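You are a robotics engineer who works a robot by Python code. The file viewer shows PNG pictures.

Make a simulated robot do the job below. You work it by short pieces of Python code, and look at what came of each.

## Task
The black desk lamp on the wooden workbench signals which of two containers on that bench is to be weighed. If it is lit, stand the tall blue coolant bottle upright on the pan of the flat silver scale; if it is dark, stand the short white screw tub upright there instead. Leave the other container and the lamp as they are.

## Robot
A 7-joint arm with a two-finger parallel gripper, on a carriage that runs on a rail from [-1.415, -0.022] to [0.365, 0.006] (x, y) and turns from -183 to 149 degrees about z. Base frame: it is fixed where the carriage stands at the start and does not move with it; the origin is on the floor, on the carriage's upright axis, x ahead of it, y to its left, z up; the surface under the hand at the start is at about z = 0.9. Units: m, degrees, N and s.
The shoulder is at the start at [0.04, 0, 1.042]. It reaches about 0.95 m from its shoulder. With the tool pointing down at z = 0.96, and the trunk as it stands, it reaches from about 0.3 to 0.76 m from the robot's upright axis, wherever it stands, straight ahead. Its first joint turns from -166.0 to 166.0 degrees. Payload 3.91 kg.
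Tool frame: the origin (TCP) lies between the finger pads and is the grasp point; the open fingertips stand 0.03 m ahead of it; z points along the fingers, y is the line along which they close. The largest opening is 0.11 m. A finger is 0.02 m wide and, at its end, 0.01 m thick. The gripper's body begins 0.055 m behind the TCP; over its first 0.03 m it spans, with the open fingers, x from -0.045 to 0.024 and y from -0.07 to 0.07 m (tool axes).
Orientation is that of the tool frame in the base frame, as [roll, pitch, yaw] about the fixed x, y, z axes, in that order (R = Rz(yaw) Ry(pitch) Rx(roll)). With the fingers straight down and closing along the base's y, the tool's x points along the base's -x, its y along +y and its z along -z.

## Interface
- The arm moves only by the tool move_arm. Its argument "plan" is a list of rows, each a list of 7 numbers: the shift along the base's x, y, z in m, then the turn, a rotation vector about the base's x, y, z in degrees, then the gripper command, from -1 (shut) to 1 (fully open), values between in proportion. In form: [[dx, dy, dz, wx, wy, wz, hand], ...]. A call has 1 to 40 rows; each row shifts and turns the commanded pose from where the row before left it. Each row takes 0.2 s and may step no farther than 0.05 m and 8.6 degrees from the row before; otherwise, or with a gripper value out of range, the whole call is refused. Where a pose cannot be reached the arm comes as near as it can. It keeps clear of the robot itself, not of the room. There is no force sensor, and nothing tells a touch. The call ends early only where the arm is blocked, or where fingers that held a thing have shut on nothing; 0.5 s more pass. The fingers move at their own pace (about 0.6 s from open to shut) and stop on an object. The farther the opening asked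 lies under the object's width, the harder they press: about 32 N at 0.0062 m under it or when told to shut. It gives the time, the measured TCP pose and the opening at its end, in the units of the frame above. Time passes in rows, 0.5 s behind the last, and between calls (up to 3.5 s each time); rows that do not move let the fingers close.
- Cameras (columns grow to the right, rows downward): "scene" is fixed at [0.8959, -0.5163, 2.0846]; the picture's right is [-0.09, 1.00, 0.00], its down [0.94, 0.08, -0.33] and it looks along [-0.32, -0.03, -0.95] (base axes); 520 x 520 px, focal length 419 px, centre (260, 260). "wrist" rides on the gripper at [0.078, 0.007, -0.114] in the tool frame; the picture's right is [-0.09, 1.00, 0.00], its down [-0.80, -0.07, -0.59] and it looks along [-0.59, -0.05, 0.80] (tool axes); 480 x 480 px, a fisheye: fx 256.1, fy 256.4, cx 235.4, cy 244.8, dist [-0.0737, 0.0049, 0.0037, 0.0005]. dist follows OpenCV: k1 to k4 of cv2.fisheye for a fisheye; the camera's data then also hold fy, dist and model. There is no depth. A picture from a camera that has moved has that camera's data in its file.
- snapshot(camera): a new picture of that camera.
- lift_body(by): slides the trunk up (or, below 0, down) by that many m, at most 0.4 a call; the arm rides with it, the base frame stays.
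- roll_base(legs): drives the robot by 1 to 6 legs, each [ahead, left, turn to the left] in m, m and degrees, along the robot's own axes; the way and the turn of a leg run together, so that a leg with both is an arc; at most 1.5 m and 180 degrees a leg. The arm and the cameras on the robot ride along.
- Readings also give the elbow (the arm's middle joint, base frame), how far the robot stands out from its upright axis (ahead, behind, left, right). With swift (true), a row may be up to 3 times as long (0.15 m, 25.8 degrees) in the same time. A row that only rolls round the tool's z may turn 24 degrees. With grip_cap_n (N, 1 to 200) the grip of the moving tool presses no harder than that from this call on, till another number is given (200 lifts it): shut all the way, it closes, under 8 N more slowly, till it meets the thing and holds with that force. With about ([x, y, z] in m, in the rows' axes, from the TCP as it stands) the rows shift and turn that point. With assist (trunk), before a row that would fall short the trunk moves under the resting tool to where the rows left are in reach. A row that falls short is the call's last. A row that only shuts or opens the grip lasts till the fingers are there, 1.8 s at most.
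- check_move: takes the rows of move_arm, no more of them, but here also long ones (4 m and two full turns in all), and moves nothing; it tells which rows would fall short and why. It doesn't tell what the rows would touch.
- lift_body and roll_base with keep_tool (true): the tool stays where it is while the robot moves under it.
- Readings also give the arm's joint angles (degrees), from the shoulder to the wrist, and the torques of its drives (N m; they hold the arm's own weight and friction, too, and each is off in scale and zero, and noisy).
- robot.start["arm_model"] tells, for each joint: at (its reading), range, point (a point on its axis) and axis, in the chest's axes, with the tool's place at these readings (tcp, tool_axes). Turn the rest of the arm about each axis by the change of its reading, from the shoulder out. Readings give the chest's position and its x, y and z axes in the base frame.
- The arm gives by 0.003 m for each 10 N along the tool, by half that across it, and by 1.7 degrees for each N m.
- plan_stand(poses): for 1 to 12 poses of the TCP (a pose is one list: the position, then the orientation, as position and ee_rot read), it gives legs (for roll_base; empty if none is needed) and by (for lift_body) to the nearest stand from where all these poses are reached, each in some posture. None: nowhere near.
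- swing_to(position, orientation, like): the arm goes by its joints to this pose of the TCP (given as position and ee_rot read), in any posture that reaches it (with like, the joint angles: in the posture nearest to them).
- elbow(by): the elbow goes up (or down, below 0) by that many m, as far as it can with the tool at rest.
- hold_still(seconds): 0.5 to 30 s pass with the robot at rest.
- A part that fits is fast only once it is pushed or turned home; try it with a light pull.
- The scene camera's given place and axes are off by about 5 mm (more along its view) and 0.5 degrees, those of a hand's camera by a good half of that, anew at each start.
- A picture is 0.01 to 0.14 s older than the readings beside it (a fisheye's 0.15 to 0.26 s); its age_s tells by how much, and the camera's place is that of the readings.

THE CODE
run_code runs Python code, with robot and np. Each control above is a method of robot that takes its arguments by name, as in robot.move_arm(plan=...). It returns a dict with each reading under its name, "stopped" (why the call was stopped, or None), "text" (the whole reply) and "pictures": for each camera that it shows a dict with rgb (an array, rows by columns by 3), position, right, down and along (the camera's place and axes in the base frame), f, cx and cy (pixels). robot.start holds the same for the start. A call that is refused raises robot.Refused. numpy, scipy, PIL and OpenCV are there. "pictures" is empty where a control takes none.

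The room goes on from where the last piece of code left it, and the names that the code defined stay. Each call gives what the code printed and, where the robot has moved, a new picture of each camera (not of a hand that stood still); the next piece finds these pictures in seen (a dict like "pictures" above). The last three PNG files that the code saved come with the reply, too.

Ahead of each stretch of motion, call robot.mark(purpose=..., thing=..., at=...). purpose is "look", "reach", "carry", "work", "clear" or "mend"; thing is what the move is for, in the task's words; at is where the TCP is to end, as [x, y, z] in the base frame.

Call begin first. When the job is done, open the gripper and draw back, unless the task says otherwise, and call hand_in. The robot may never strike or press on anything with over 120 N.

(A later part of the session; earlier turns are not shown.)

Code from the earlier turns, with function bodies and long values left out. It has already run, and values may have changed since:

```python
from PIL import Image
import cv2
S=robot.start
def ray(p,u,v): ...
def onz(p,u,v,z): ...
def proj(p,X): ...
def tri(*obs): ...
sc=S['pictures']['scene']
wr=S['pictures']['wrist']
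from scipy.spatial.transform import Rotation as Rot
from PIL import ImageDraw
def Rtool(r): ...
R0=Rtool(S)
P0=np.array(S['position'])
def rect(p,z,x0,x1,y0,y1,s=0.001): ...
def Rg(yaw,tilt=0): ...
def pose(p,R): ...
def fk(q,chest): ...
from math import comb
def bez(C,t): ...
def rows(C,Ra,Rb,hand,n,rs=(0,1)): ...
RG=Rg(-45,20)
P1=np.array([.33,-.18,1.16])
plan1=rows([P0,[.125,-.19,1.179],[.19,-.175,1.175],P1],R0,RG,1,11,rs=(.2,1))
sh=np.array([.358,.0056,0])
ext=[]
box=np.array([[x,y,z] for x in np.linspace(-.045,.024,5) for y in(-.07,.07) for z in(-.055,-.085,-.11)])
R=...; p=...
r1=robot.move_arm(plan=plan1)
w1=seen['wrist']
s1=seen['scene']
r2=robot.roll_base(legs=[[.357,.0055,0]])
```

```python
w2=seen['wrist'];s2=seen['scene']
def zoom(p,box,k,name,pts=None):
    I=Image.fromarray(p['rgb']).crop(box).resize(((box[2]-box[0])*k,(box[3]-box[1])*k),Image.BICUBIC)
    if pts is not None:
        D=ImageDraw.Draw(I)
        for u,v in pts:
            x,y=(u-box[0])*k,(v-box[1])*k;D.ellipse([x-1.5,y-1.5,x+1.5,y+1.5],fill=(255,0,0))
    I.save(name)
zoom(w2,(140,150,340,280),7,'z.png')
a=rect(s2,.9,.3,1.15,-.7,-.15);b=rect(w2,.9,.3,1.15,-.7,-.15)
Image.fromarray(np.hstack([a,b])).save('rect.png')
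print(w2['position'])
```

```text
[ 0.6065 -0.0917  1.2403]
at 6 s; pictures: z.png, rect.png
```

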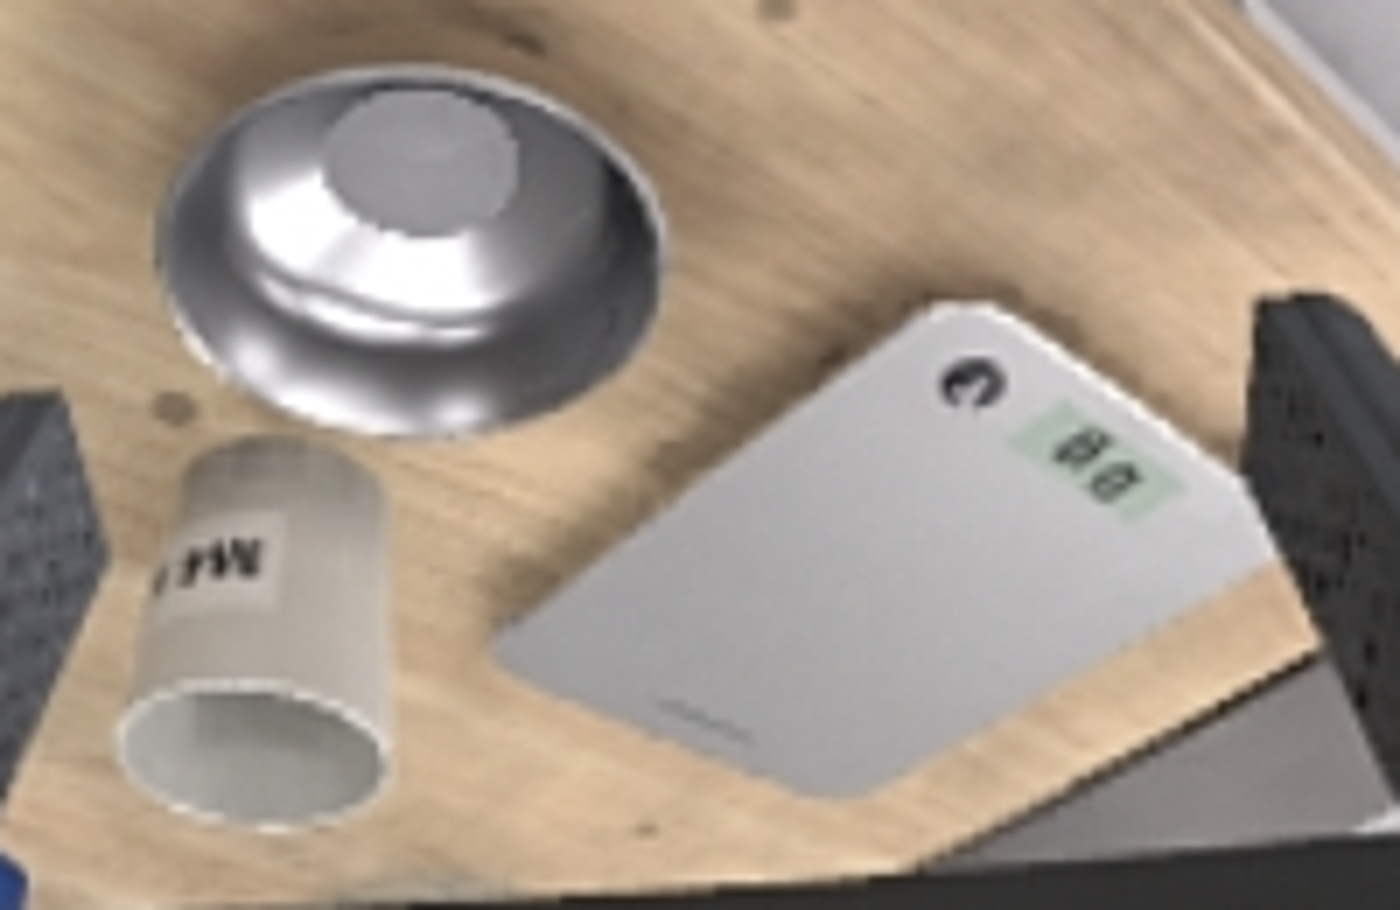

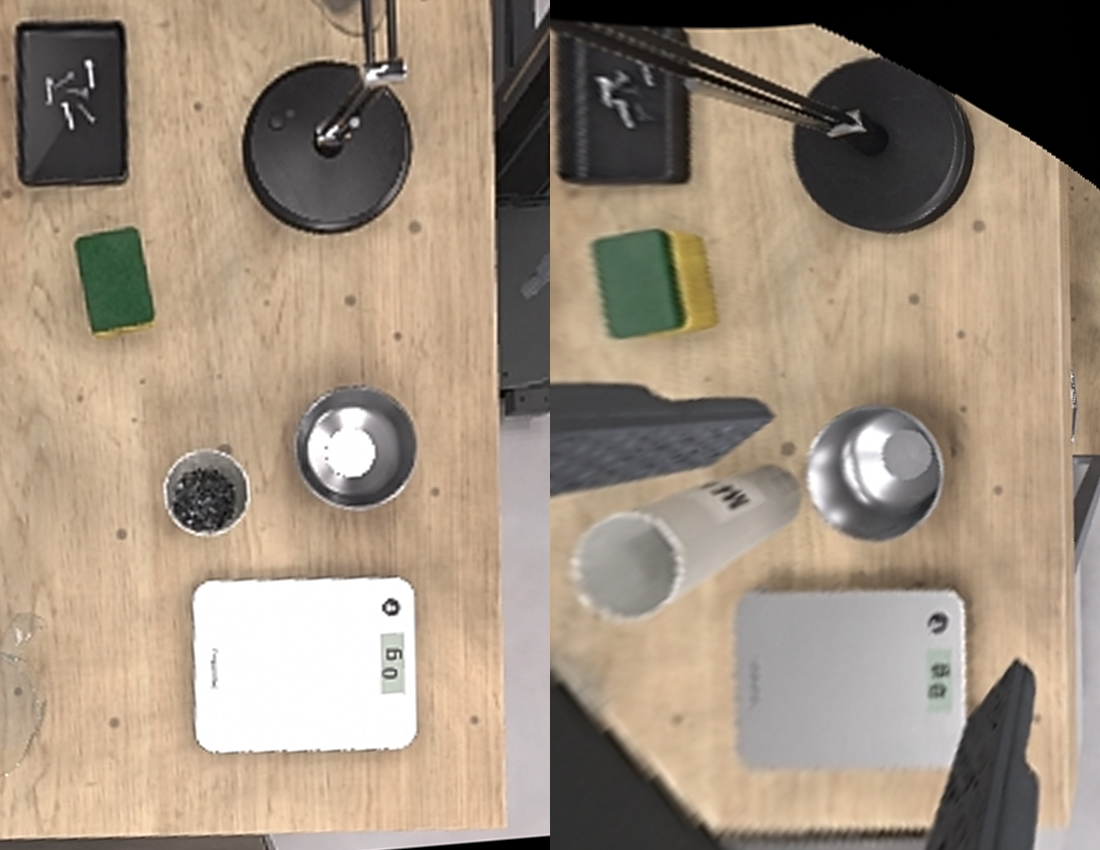

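```python
from scipy.optimize import least_squares
def matches(pa,pb,x0=-.1,x1=1.15,y0=-.75,y1=-.2,s=.001,h=22,sr=24,thr=.75):
    def pre(p):
        c=rect(p,.9,x0,x1,y0,y1,s).astype(np.float32);g=c.mean(2)
        wood=(c[...,0]-c[...,2]>12)&(g>70)&(c[...,0]>c[...,1])&(c[...,0]-c[...,2]<90)
        return cv2.GaussianBlur(g,(0,0),2)-cv2.GaussianBlur(g,(0,0),8),wood
    A,ma=pre(pa);B,mb=pre(pb);out=[]
    mask=cv2.erode(ma.astype(np.uint8),np.ones((2*h+9,2*h+9),np.uint8))
    for c in cv2.goodFeaturesToTrack(A,150,.02,18,mask=mask,blockSize=9)[:,0].astype(int):
        j,i=c
        if i-h-sr<0 or j-h-sr<0 or i+h+sr>=A.shape[0] or j+h+sr>=A.shape[1]: continue
        m=cv2.matchTemplate(B[i-h-sr:i+h+sr+1,j-h-sr:j+h+sr+1],A[i-h:i+h+1,j-h:j+h+1],cv2.TM_CCOEFF_NORMED)
        a,b=np.unravel_index(m.argmax(),m.shape)
        if m.max()<thr or min(a,b)==0 or max(a,b)==2*sr: continue
        if mb[i+a-sr-h:i+a-sr+h,j+b-sr-h:j+b-sr+h].mean()<.98: continue
        Xa=[x0+i*s,y0+j*s,.9];Xb=[x0+(i+a-sr)*s,y0+(j+b-sr)*s,.9]
        out.append((proj(pa,Xa)[0],proj(pb,Xb)[0]))
    return out
def adj(p,d):
    M=np.c_[p['right'],p['down'],p['along']];M2=M@Rot.from_rotvec(d[3:6],degrees=True).as_matrix()
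    q=dict(p);q['position']=np.array(p['position'])+M@d[:3];q['right'],q['down'],q['along']=M2.T;return q
views=[(wr,matches(sc,wr)),(w1,matches(s1,w1)),(w2,matches(s2,w2))]
print([len(m) for _,m in views])
def solve():
    def res(x):
        s=adj(sc,x[:6]);o=[]
        for w,m in views:
            w=adj(w,x[6:12])
            for a,b in m: o+=list((proj(w,onz(s,*a,x[12]))[0]-b)/.8)
        return np.r_[o,x[:3]/[.005,.005,.008],x[3:6]/.5,x[6:9]/.003,x[9:12]/.3,(x[12]-.9)/.01]
    f=least_squares(res,np.r_[np.zeros(12),.9],loss='soft_l1',x_scale=np.r_[[.005]*3,[.5]*3,[.003]*3,[.3]*3,.01])
    print(f.x,np.median(np.abs(f.fun)));return f.x
cal=solve()
cs=adj(s2,cal[:6]);cw=adj(w2,cal[6:12]);ZT=cal[12]
rim_w=np.array([(118,742),(135,705),(180,684),(240,678),(310,690),(365,720),(394,765),(375,803),(330,824),(270,832),(200,820),(145,789)])/7+[140,150]
rim_s=np.array([(250,385),(283,302),(360,271),(440,305),(471,385),(440,468),(360,502),(282,468)])/7+[220,310]
def fitcirc(obs,x0):
    f=least_squares(lambda x:[np.linalg.norm(onz(p,u,v,x[2])[:2]-x[:2])-x[3] for p,U in obs for u,v in U],x0)
    return f.x,np.abs(f.fun).max()
print('rim',fitcirc([(cs,rim_s),(cw,rim_w)],[.8,-.49,1,.04]))
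base_w=np.array([(185,475),(215,447),(270,433),(330,443),(370,468),(386,500)])/7+[140,150]
rim=fitcirc([(cs,rim_s),(cw,rim_w)],[.8,-.49,1,.04])[0]
print([np.linalg.norm(onz(cw,u,v,ZT)[:2]-rim[:2]).round(4) for u,v in base_w])
print('button',tri((cs,220+821/7,310+738/7),(cw,140+972/7,150+383/7)))
print('disp',tri((cs,220+821/7,310+900/7),(cw,140+1097/7,150+462/7)))
print('logo',tri((cs,220+343/7,310+870/7),(cw,140+705/7,150+722/7)))
for u,v in [(305,618),(885,658),(885,1160),(275,1115)]: print(onz(cs,220+u/7,310+v/7,.917))
```

```text
[32, 46, 20]
[ 0.0051 -0.0012  0.0035  0.1819  0.2901 -0.3426 -0.0044 -0.0005 -0.0023
  0.1813 -0.035  -0.3141  0.9   ] 0.18926442834224844
rim (array([ 0.793 , -0.4838,  0.9894,  0.0406]), np.float64(0.0016691305100137027))
[np.float64(0.0333), np.float64(0.0342), np.float64(0.0354), np.float64(0.0353), np.float64(0.0343), np.float64(0.0323)]
button (array([ 0.8984, -0.3006,  0.9182]), [0.0, 0.0])
disp (array([ 0.9538, -0.2993,  0.9167]), [0.0008, 0.0008])
logo (array([ 0.9588, -0.4752,  0.9167]), [0.0014, 0.0014])
[ 0.8735 -0.4959  0.917 ]
[ 0.868  -0.2772  0.917 ]
[ 1.038  -0.2734  0.917 ]
[ 1.043  -0.4918  0.917 ]
at 6 s; pictures: none, as the robot has not moved
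```

```python
fw=np.array([np.cos(np.radians(-45)),np.sin(np.radians(-45)),0])
G=np.array([rim[0],rim[1],.971])+.003*fw
PG=G-.085*RG[:,2]
p=np.array(r2['position'])
plan2=rows([p,p+[.04,-.15,-.005],PG-.07*RG[:,2],PG],RG,RG,1,12)
print(np.linalg.norm(np.array(plan2)[:,:3],axis=1).max())
c=robot.check_move(plan=plan2);print(c['text'])
assert 'every row' in c['text']
robot.mark(purpose='reach',thing='short white screw tub',at=PG.tolist())
r3=robot.move_arm(plan=plan2);print(r3['text'],PG)
```

```text
0.038497240814060356
every row is in reach
clock: 8.8
position: [0.7743, -0.4654, 1.0504]
ee_rot: [-179.9, 20.1, 135.3]
opening: 0.11
joint angles: [84.2, 32.4, 46.4, 90.9, -30.5, 48.0, 15.1]
joint torques: [0.42, -19.26, 3.44, -7.63, -0.01, -0.44, -0.07]
elbow: [0.4429, -0.2171, 1.3498]
joints allow a turn about the tool's z of: [220.0, -210.0]
trunk travel left (down, up): [-0.487, 0.103]
robot x, y, heading: [0.3485, 0.0065, 0.1]
stands out: [0.482, 1.979, 0.224, 0.53]
chest position: [0.3513, 0.0048, 1.0407]
chest axes: [[1.0, -0.0016, 0.0], [0.0016, 1.0, 0.0001], [0.0, -0.0001, 1.0]] [ 0.7745 -0.4653  1.0509]
at 9 s; pictures: scene, wrist
```

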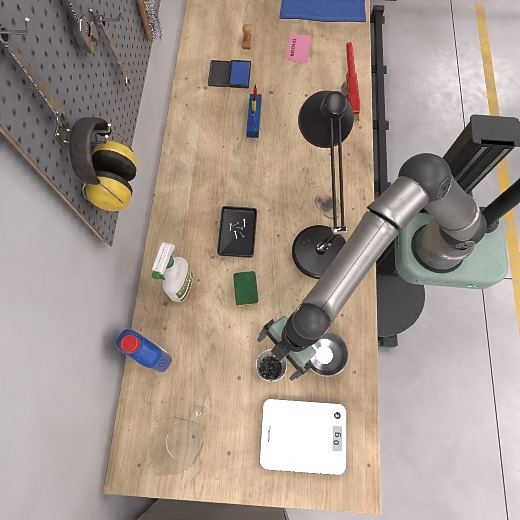

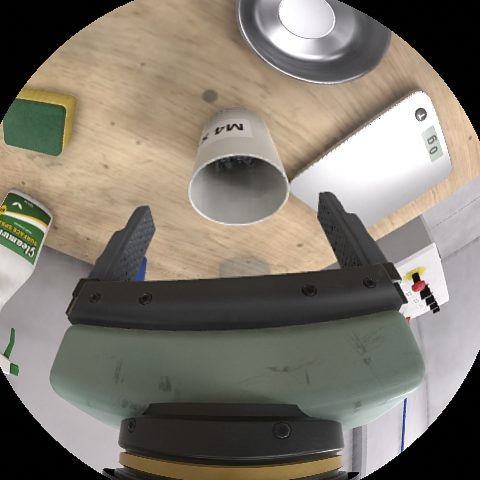

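```python
w3=seen['wrist'];s3=seen['scene'];c3=adj(w3,cal[6:12])
th=np.linspace(0,2*np.pi,40)
circ=lambda c,z,r:np.c_[c[0]+r*np.cos(th),c[1]+r*np.sin(th),np.full(len(th),z)]
zoom(w3,(165,90,315,240),7,'z.png',np.vstack([proj(c3,circ(rim,rim[2],rim[3])),proj(c3,circ(rim,ZT,.034))]))
c1=adj(w1,cal[6:12])
# lamp knee: scene ray against the plane of the lower rods in the wrist pictures
o,d=ray(cs,339,230)
for cam,a,b in [(cw,(33,126),(0,190)),(c1,(215,210),(229,276))]:
    oc,da=ray(cam,*a);_,db=ray(cam,*b);n=np.cross(da,db);print('knee',o+d*((oc-o)@n)/(d@n))
print('foot',tri((cs,321,248),(cw,35,122),(c1,215,207)))
pts,tcp,_=fk(r3['joint angles'],np.array(r3['chest position']));print(pts,tcp)
zoom(s3,(260,130,480,390),5,'arm.png',proj(cs,pts))
zoom(w2,(0,90,80,220),8,'rod.png')
```

```text
knee [ 0.4865 -0.3553  1.1743]
knee [ 0.54   -0.3758  1.2936]
foot (array([ 0.4412, -0.3644,  0.9427]), [0.0036, 0.0046, 0.002])
[[ 0.3913  0.0048  0.8807]
 [ 0.3913  0.0048  1.0407]
 [ 0.3975 -0.056   1.1369]
 [ 0.4413 -0.2169  1.3476]
 [ 0.5335 -0.2947  1.3352]
 [ 0.724  -0.4166  1.2415]
 [ 0.741  -0.4335  1.1758]] [ 0.7738 -0.4662  1.0489]
at 9 s; pictures: z.png, arm.png, rod.png
```

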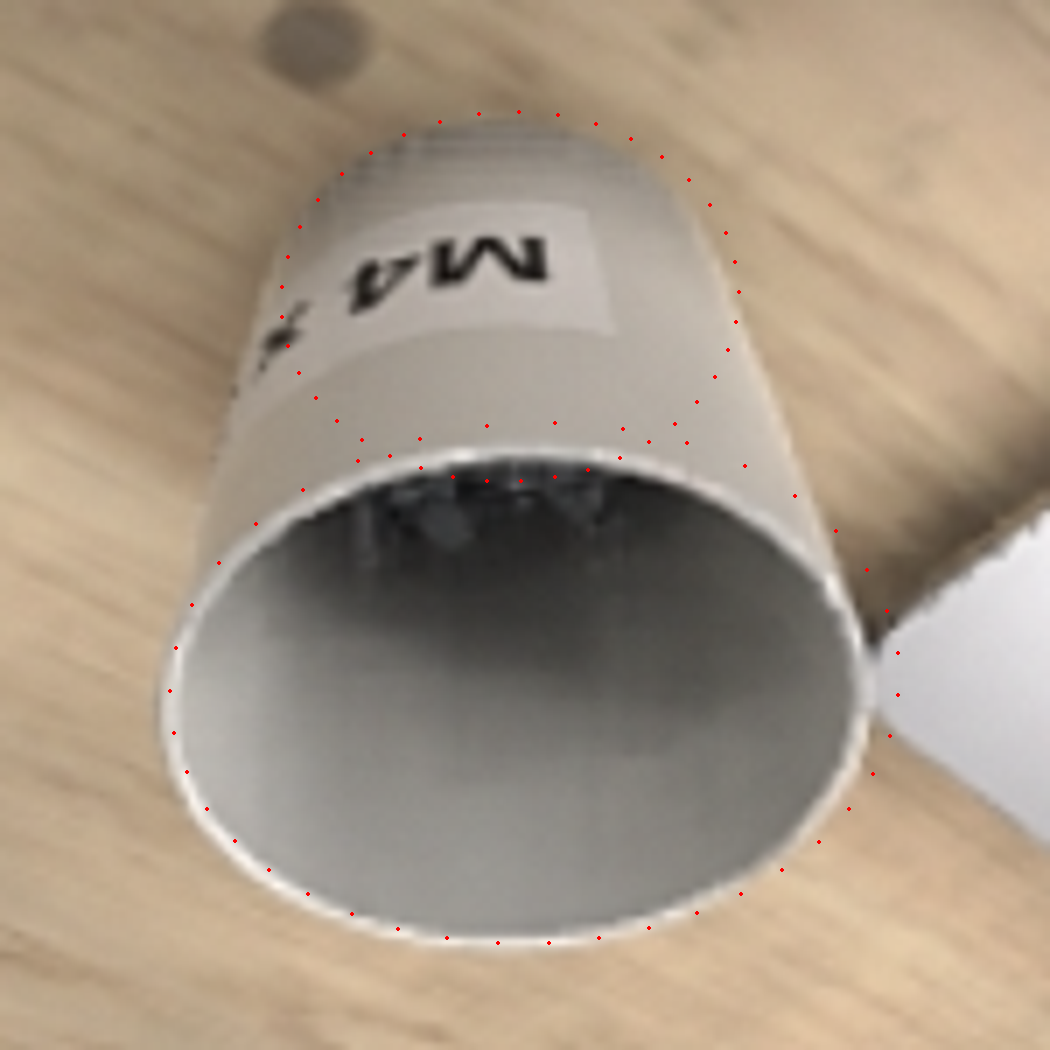

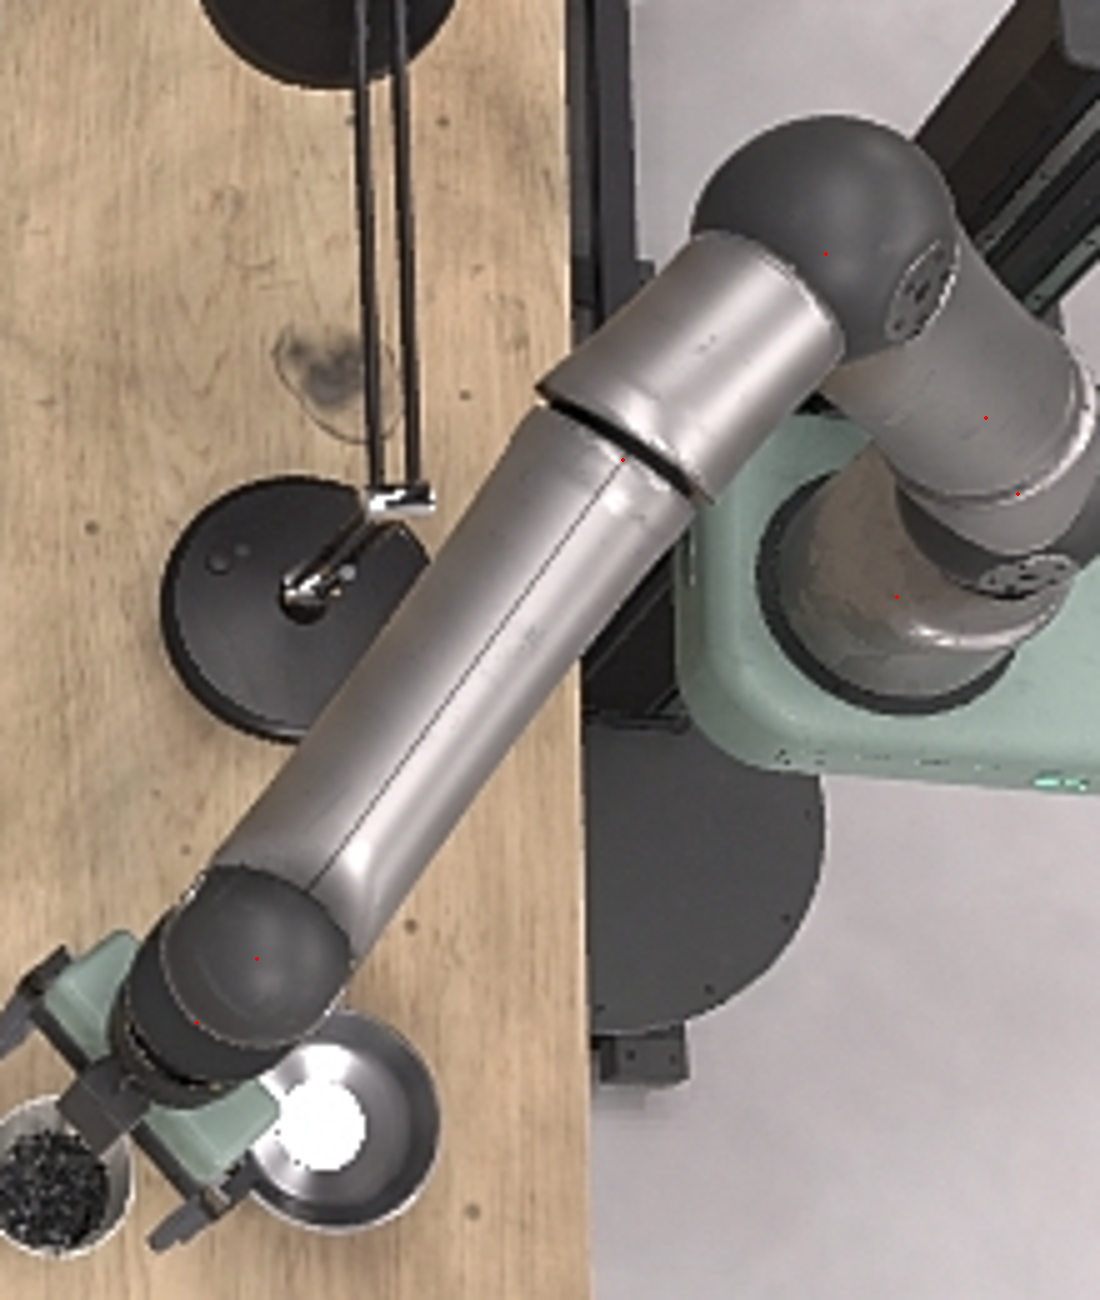

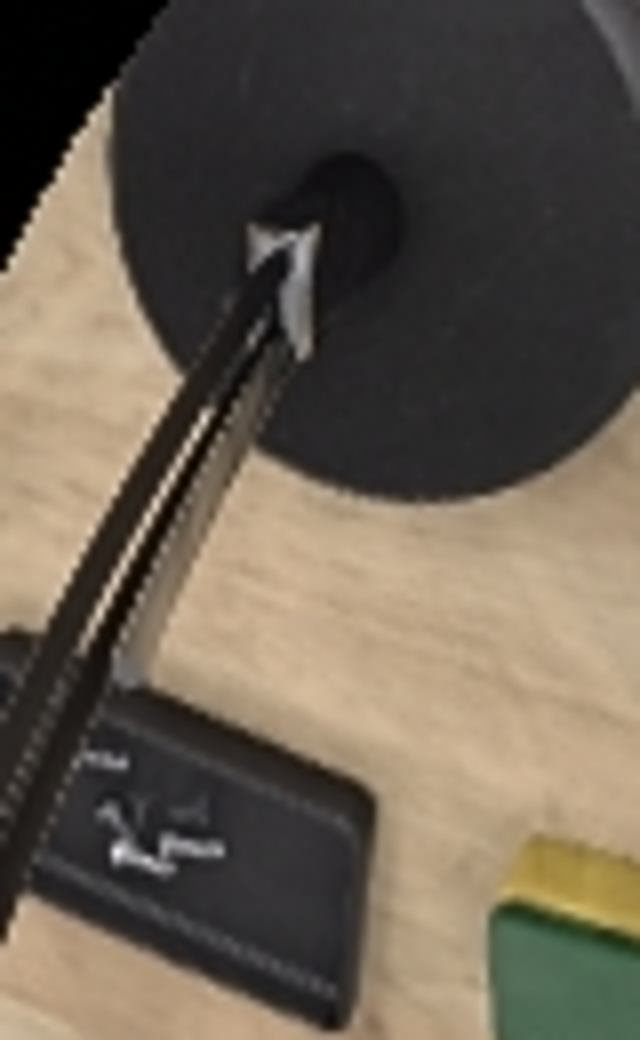

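```python
rim_3=np.array([(160,710),(190,605),(290,510),(400,463),(520,444),(640,463),(750,515),(840,600),(877,700),(840,800),(740,887),(620,938),(500,951),(360,925),(250,870),(180,790)])/7+[165,90]
rim2,e=fitcirc([(cs,rim_s),(cw,rim_w),(c3,rim_3)],rim);print(rim2,e)
def sim(q,chest,plan):
    q=np.array(q,float);pts,p,R=fk(q,chest);out=[]
    for r in plan:
        for _ in range(4):
            p=p+np.array(r[:3])/4;R=Rot.from_rotvec(np.array(r[3:6])/4,degrees=True).as_matrix()@R
            for it in range(2):
                _,p0,Ra=fk(q,chest);J=np.zeros((6,7))
                for j in range(7):
                    qq=q.copy();qq[j]+=.01;_,p1,Rb=fk(qq,chest);J[:,j]=np.r_[p1-p0,Rot.from_matrix(Rb@Ra.T).as_rotvec()]/.01
                q+=np.linalg.pinv(J)@np.r_[p-p0,Rot.from_matrix(R@Ra.T).as_rotvec()]
        out.append(q.copy())
    return out
print(sim(S['joint angles'],np.array(S['chest position']),plan1)[-1],r1['joint angles'])
ch=np.array(r3['chest position'])
print(sim(r2['joint angles'],ch,plan2)[-1],r3['joint angles'])
G=np.array([rim2[0],rim2[1],rim2[2]-.018])+.003*fw
plan3=rows([r3['position'],G],RG,RG,1,6)
def clear(q):
    pts,_,_=fk(q,ch);A=np.vstack([np.linspace(pts[i],pts[i+1],30) for i in (2,3,4)]);o=[]
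    for z in (1.17,1.2,1.25):
        L=np.vstack([np.linspace(onz(cs,342.5,230,z),onz(cs,339.5,118,1.32),30),onz(cs,347,230,z)])
        o.append(np.linalg.norm(A[:,None]-L[None],axis=2).min()-.047)
    return pts[3],np.array(o)
print(clear(r3['joint angles']));q=sim(r3['joint angles'],ch,plan3)[-1];print(q,clear(q))
c=robot.check_move(plan=plan3);print({k:v for k,v in c.items() if k!='pictures'})
```

```text
[ 0.7931 -0.4855  0.9889  0.0403] 0.0028925435689956605
[ 72.0178 -22.9226  31.6166 124.0697  12.3218  56.0071  -0.5074] [90.7, -29.0, 42.5, 124.1, 23.9, 59.2, -12.8]
[ 84.7264  32.7746  47.3984  90.839  -31.3214  48.3445  15.8015] [84.2, 32.4, 46.4, 90.9, -30.5, 48.0, 15.1]
(array([ 0.4413, -0.2169,  1.3476]), array([0.1247, 0.0935, 0.0437]))
[ 78.5304  40.9853  40.5843  89.2065 -36.729   41.5921  19.0119] (array([ 0.4692, -0.2558,  1.3087]), array([0.0852, 0.0546, 0.0078]))
{'stopped': None, 'text': 'every row is in reach', 'every row is in reach': ''}
at 9 s; pictures: scene, wrist
```

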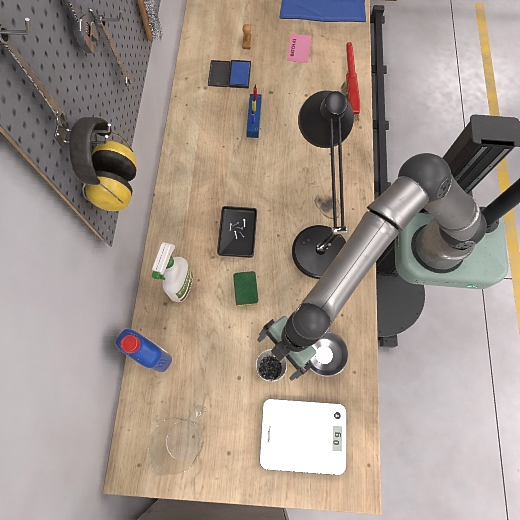

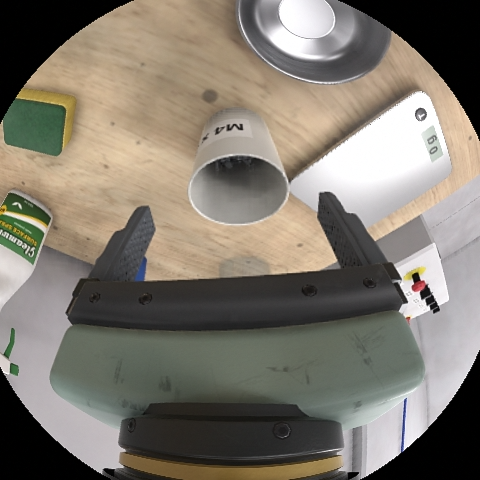

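```python
o,d=ray(cs,338.8,230)
oc,da=ray(cw,35,126);_,db=ray(cw,0,191.5);n=np.cross(da,db);print('lower rods',o+d*((oc-o)@n)/(d@n))
# upper rods seen in wrist picture 1
f=lambda x,y:(130-x/6,470-y/6)
oc,da=ray(c1,*f(325,250));_,db=ray(c1,*f(195,298));n=np.cross(da,db);print('upper rods',o+d*((oc-o)@n)/(d@n))
o2,d2=ray(cs,335.7,119);top=o2+d2*((oc-o2)@n)/(d2@n);print('top',top)
foot=np.array([.4412,-.3644,.9427]);n=np.cross(top-foot,[0,0,1]);print('lamp plane',o+d*((foot-o)@n)/(d@n))
```

```text
lower rods [ 0.485  -0.3552  1.1709]
upper rods [ 0.4861 -0.3556  1.1733]
top [ 0.2801 -0.3935  1.3092]
lamp plane [ 0.4873 -0.3561  1.1761]
at 9 s; pictures: none, as the robot has not moved
```

```python
robot.mark(purpose='reach',thing='short white screw tub',at=G.tolist())
r4=robot.move_arm(plan=plan3+[[0,0,0,0,0,0,1],[0,0,0,0,0,0,-1]],grip_cap_n=20);print(r4['text'],G)
```

```text
clock: 11.8
position: [0.7973, -0.488, 0.9717]
ee_rot: [-180.0, 20.1, 135.3]
opening: 0.0776
joint angles: [78.4, 41.3, 41.0, 88.7, -36.9, 42.1, 19.2]
joint torques: [0.23, -21.06, 4.27, -7.33, -0.02, -0.43, -0.06]
elbow: [0.4723, -0.2578, 1.3069]
joints allow a turn about the tool's z of: [220.0, -210.0]
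trunk travel left (down, up): [-0.487, 0.103]
robot x, y, heading: [0.3485, 0.0065, 0.1]
stands out: [0.494, 1.979, 0.224, 0.541]
chest position: [0.3513, 0.0048, 1.0404]
chest axes: [[1.0, -0.0016, 0.0], [0.0016, 1.0, 0.0], [0.0, 0.0, 1.0]] [ 0.7952 -0.4876  0.9709]
at 12 s; pictures: scene, wrist
```

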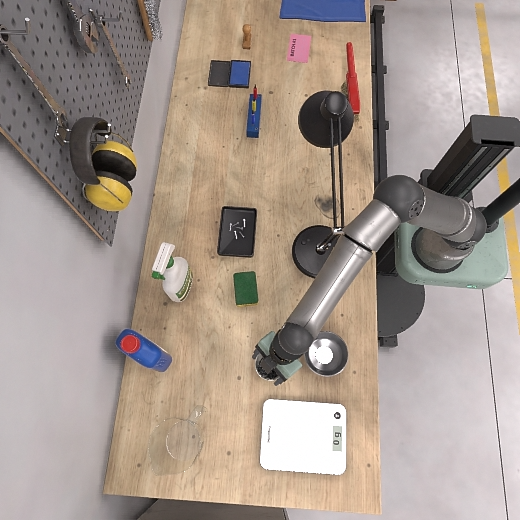

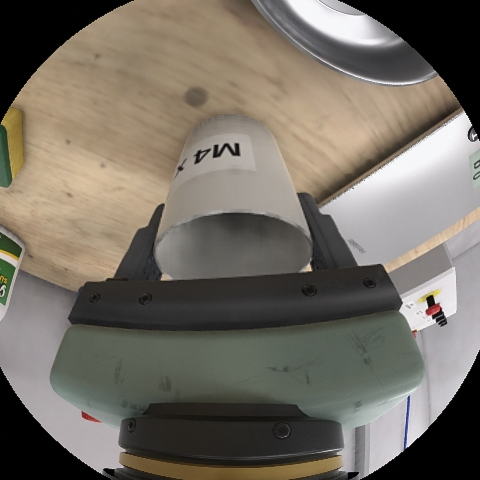

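```python
w4=seen['wrist']
p=np.array(r4['position']);T=p+np.array([.956-rim2[0],-.402-rim2[1],.017])
H=T+[0,0,.015]
plan4=rows([p,p+[0,0,.10],T+[-.01,-.005,.08],H],RG,RG,-1,14)
print(np.cumsum(np.array(plan4)[:,:3],0))
c=robot.check_move(plan=plan4+[[0,0,-.017,0,0,0,-1]]);print(c['text']);assert 'every row' in c['text']
robot.mark(purpose='carry',thing='short white screw tub',at=T.tolist())
r5=robot.move_arm(plan=plan4);print(r5['text'],T)
w5=r5['pictures']['wrist']
Image.fromarray(np.hstack([w4['rgb'][90:300,130:340],w5['rgb'][90:300,130:340]])).resize((1680,840),Image.BICUBIC).save('cmp.png')
```

```text
[[0.0003 0.0001 0.007 ]
 [0.002  0.001  0.0187]
 [0.007  0.0036 0.0336]
 [0.0169 0.0087 0.049 ]
 [0.0318 0.0163 0.0623]
 [0.0505 0.026  0.0718]
 [0.0713 0.0366 0.0771]
 [0.0925 0.0475 0.0783]
 [0.1129 0.058  0.0756]
 [0.1312 0.0673 0.0694]
 [0.1461 0.075  0.0602]
 [0.1562 0.0801 0.0492]
 [0.1612 0.0827 0.0388]
 [0.1629 0.0835 0.032 ]]
every row is in reach
clock: 15.0
position: [0.9593, -0.4043, 1.0033]
ee_rot: [-180.0, 20.1, 135.3]
opening: 0.0776
joint angles: [55.8, 47.5, 38.5, 70.2, -40.0, 54.2, 32.1]
joint torques: [0.07, -25.3, 3.99, -8.05, -0.22, -0.44, -0.05]
elbow: [0.5801, -0.2284, 1.277]
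joints allow a turn about the tool's z of: [190.0, -210.0]
trunk travel left (down, up): [-0.487, 0.103]
robot x, y, heading: [0.3485, 0.0065, 0.1]
stands out: [0.656, 1.979, 0.224, 0.457]
chest position: [0.3513, 0.0048, 1.0402]
chest axes: [[1.0, -0.0016, -0.0001], [0.0016, 1.0, 0.0], [0.0001, 0.0, 1.0]] [ 0.9602 -0.4045  0.9887]
Traceback (most recent call last):
  File "code15", line 10, in <module>
    w5=r5['pictures']['wrist']
       ~~~~~~~~~~~~~~^^^^^^^^^
KeyError: 'wrist'
at 15 s; pictures: scene, wrist
```

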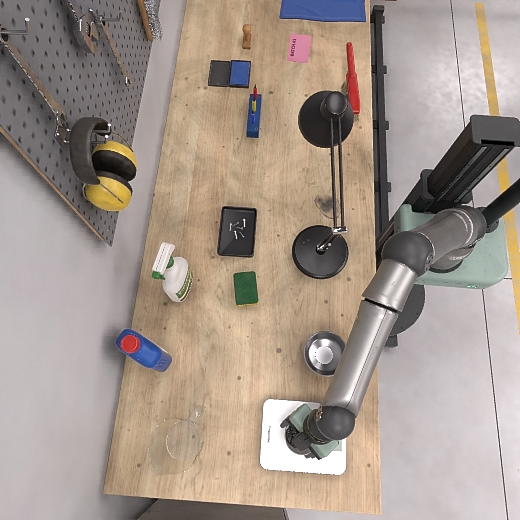

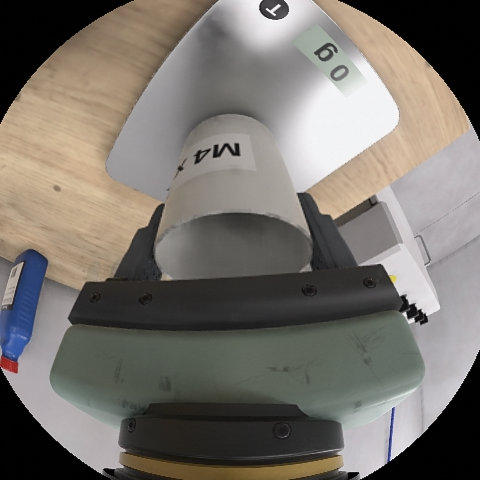

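```python
w5=seen['wrist'];c5=adj(w5,cal[6:12])
B,e=tri((cs,220+821/7,310+738/7),(cw,140+972/7,150+383/7),(c3,421,113.5),(c5,274,9));print(B,e)
assert abs(B[2]-.917)<.004
robot.mark(purpose='carry',thing='short white screw tub',at=T.tolist())
r6=robot.move_arm(plan=[[0,0,-dz,0,0,0,-1] for dz in(.006,.005,.003,.0015)]);print(r6['text'])
```

```text
[ 0.8992 -0.3011  0.9173] [0.001, 0.0001, 0.0003, 0.0012]
clock: 16.0
position: [0.9583, -0.4029, 0.9894]
ee_rot: [179.9, 20.0, 135.3]
opening: 0.0776
joint angles: [55.8, 47.9, 37.9, 71.5, -40.2, 52.5, 32.7]
joint torques: [0.57, -22.04, 2.42, -5.67, -0.14, 0.15, -0.03]
elbow: [0.5815, -0.2293, 1.2735]
joints allow a turn about the tool's z of: [190.0, -210.0]
trunk travel left (down, up): [-0.487, 0.103]
robot x, y, heading: [0.3485, 0.0065, 0.1]
stands out: [0.655, 1.979, 0.224, 0.457]
chest position: [0.3513, 0.0049, 1.0403]
chest axes: [[1.0, -0.0015, 0.0001], [0.0015, 1.0, -0.0001], [-0.0001, 0.0001, 1.0]]
at 16 s; pictures: scene, wrist
```

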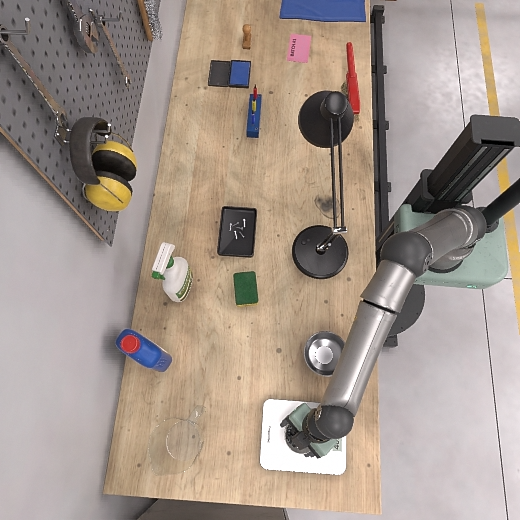

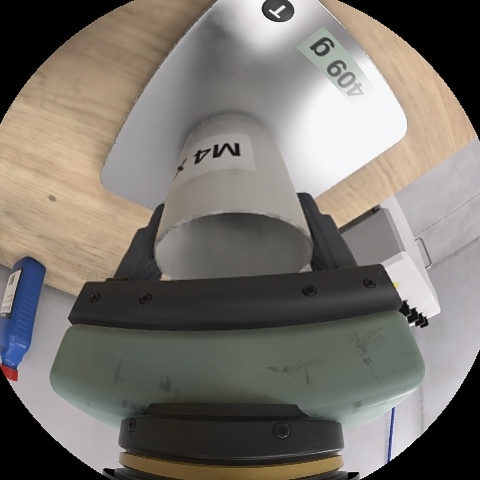

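```python
p=np.array(r6['position']);E=p-.15*RG[:,2]
plan5=[[0,0,0,0,0,0,1]]+rows([p,E],RG,RG,1,7)
c=robot.check_move(plan=plan5);assert 'every row' in c['text']
cl=clear(sim(r6['joint angles'],ch,plan5)[-1]);print(cl);assert cl[1][0]>.06
robot.mark(purpose='clear',thing='short white screw tub',at=E.tolist())
r7=robot.move_arm(plan=plan5);print(r7['text'])
```

```text
(array([ 0.5337, -0.1897,  1.3369]), array([0.1689, 0.1568, 0.1319]))
clock: 18.3
position: [0.9231, -0.3695, 1.1267]
ee_rot: [179.9, 20.1, 135.2]
opening: 0.1094
joint angles: [60.6, 35.4, 44.9, 71.9, -34.1, 64.3, 29.6]
joint torques: [0.15, -20.38, 3.04, -8.23, -0.15, -0.35, -0.09]
elbow: [0.5336, -0.1941, 1.3368]
joints allow a turn about the tool's z of: [160.0, -210.0]
trunk travel left (down, up): [-0.487, 0.103]
robot x, y, heading: [0.3485, 0.0065, 0.1]
stands out: [0.631, 1.979, 0.224, 0.433]
chest position: [0.3521, 0.0061, 1.0423]
chest axes: [[1.0, -0.0016, 0.0], [0.0016, 1.0, 0.0001], [0.0, -0.0001, 1.0]]
at 18 s; pictures: scene, wrist
```

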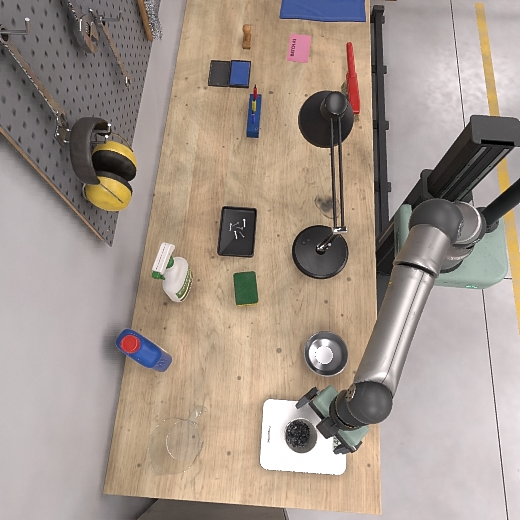

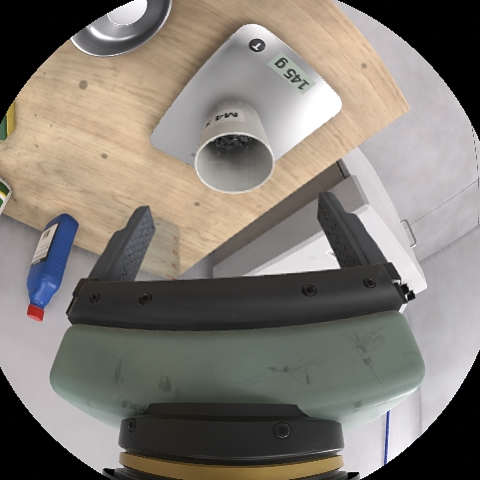

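Request:
hand_in()

```text
Handed in.
```

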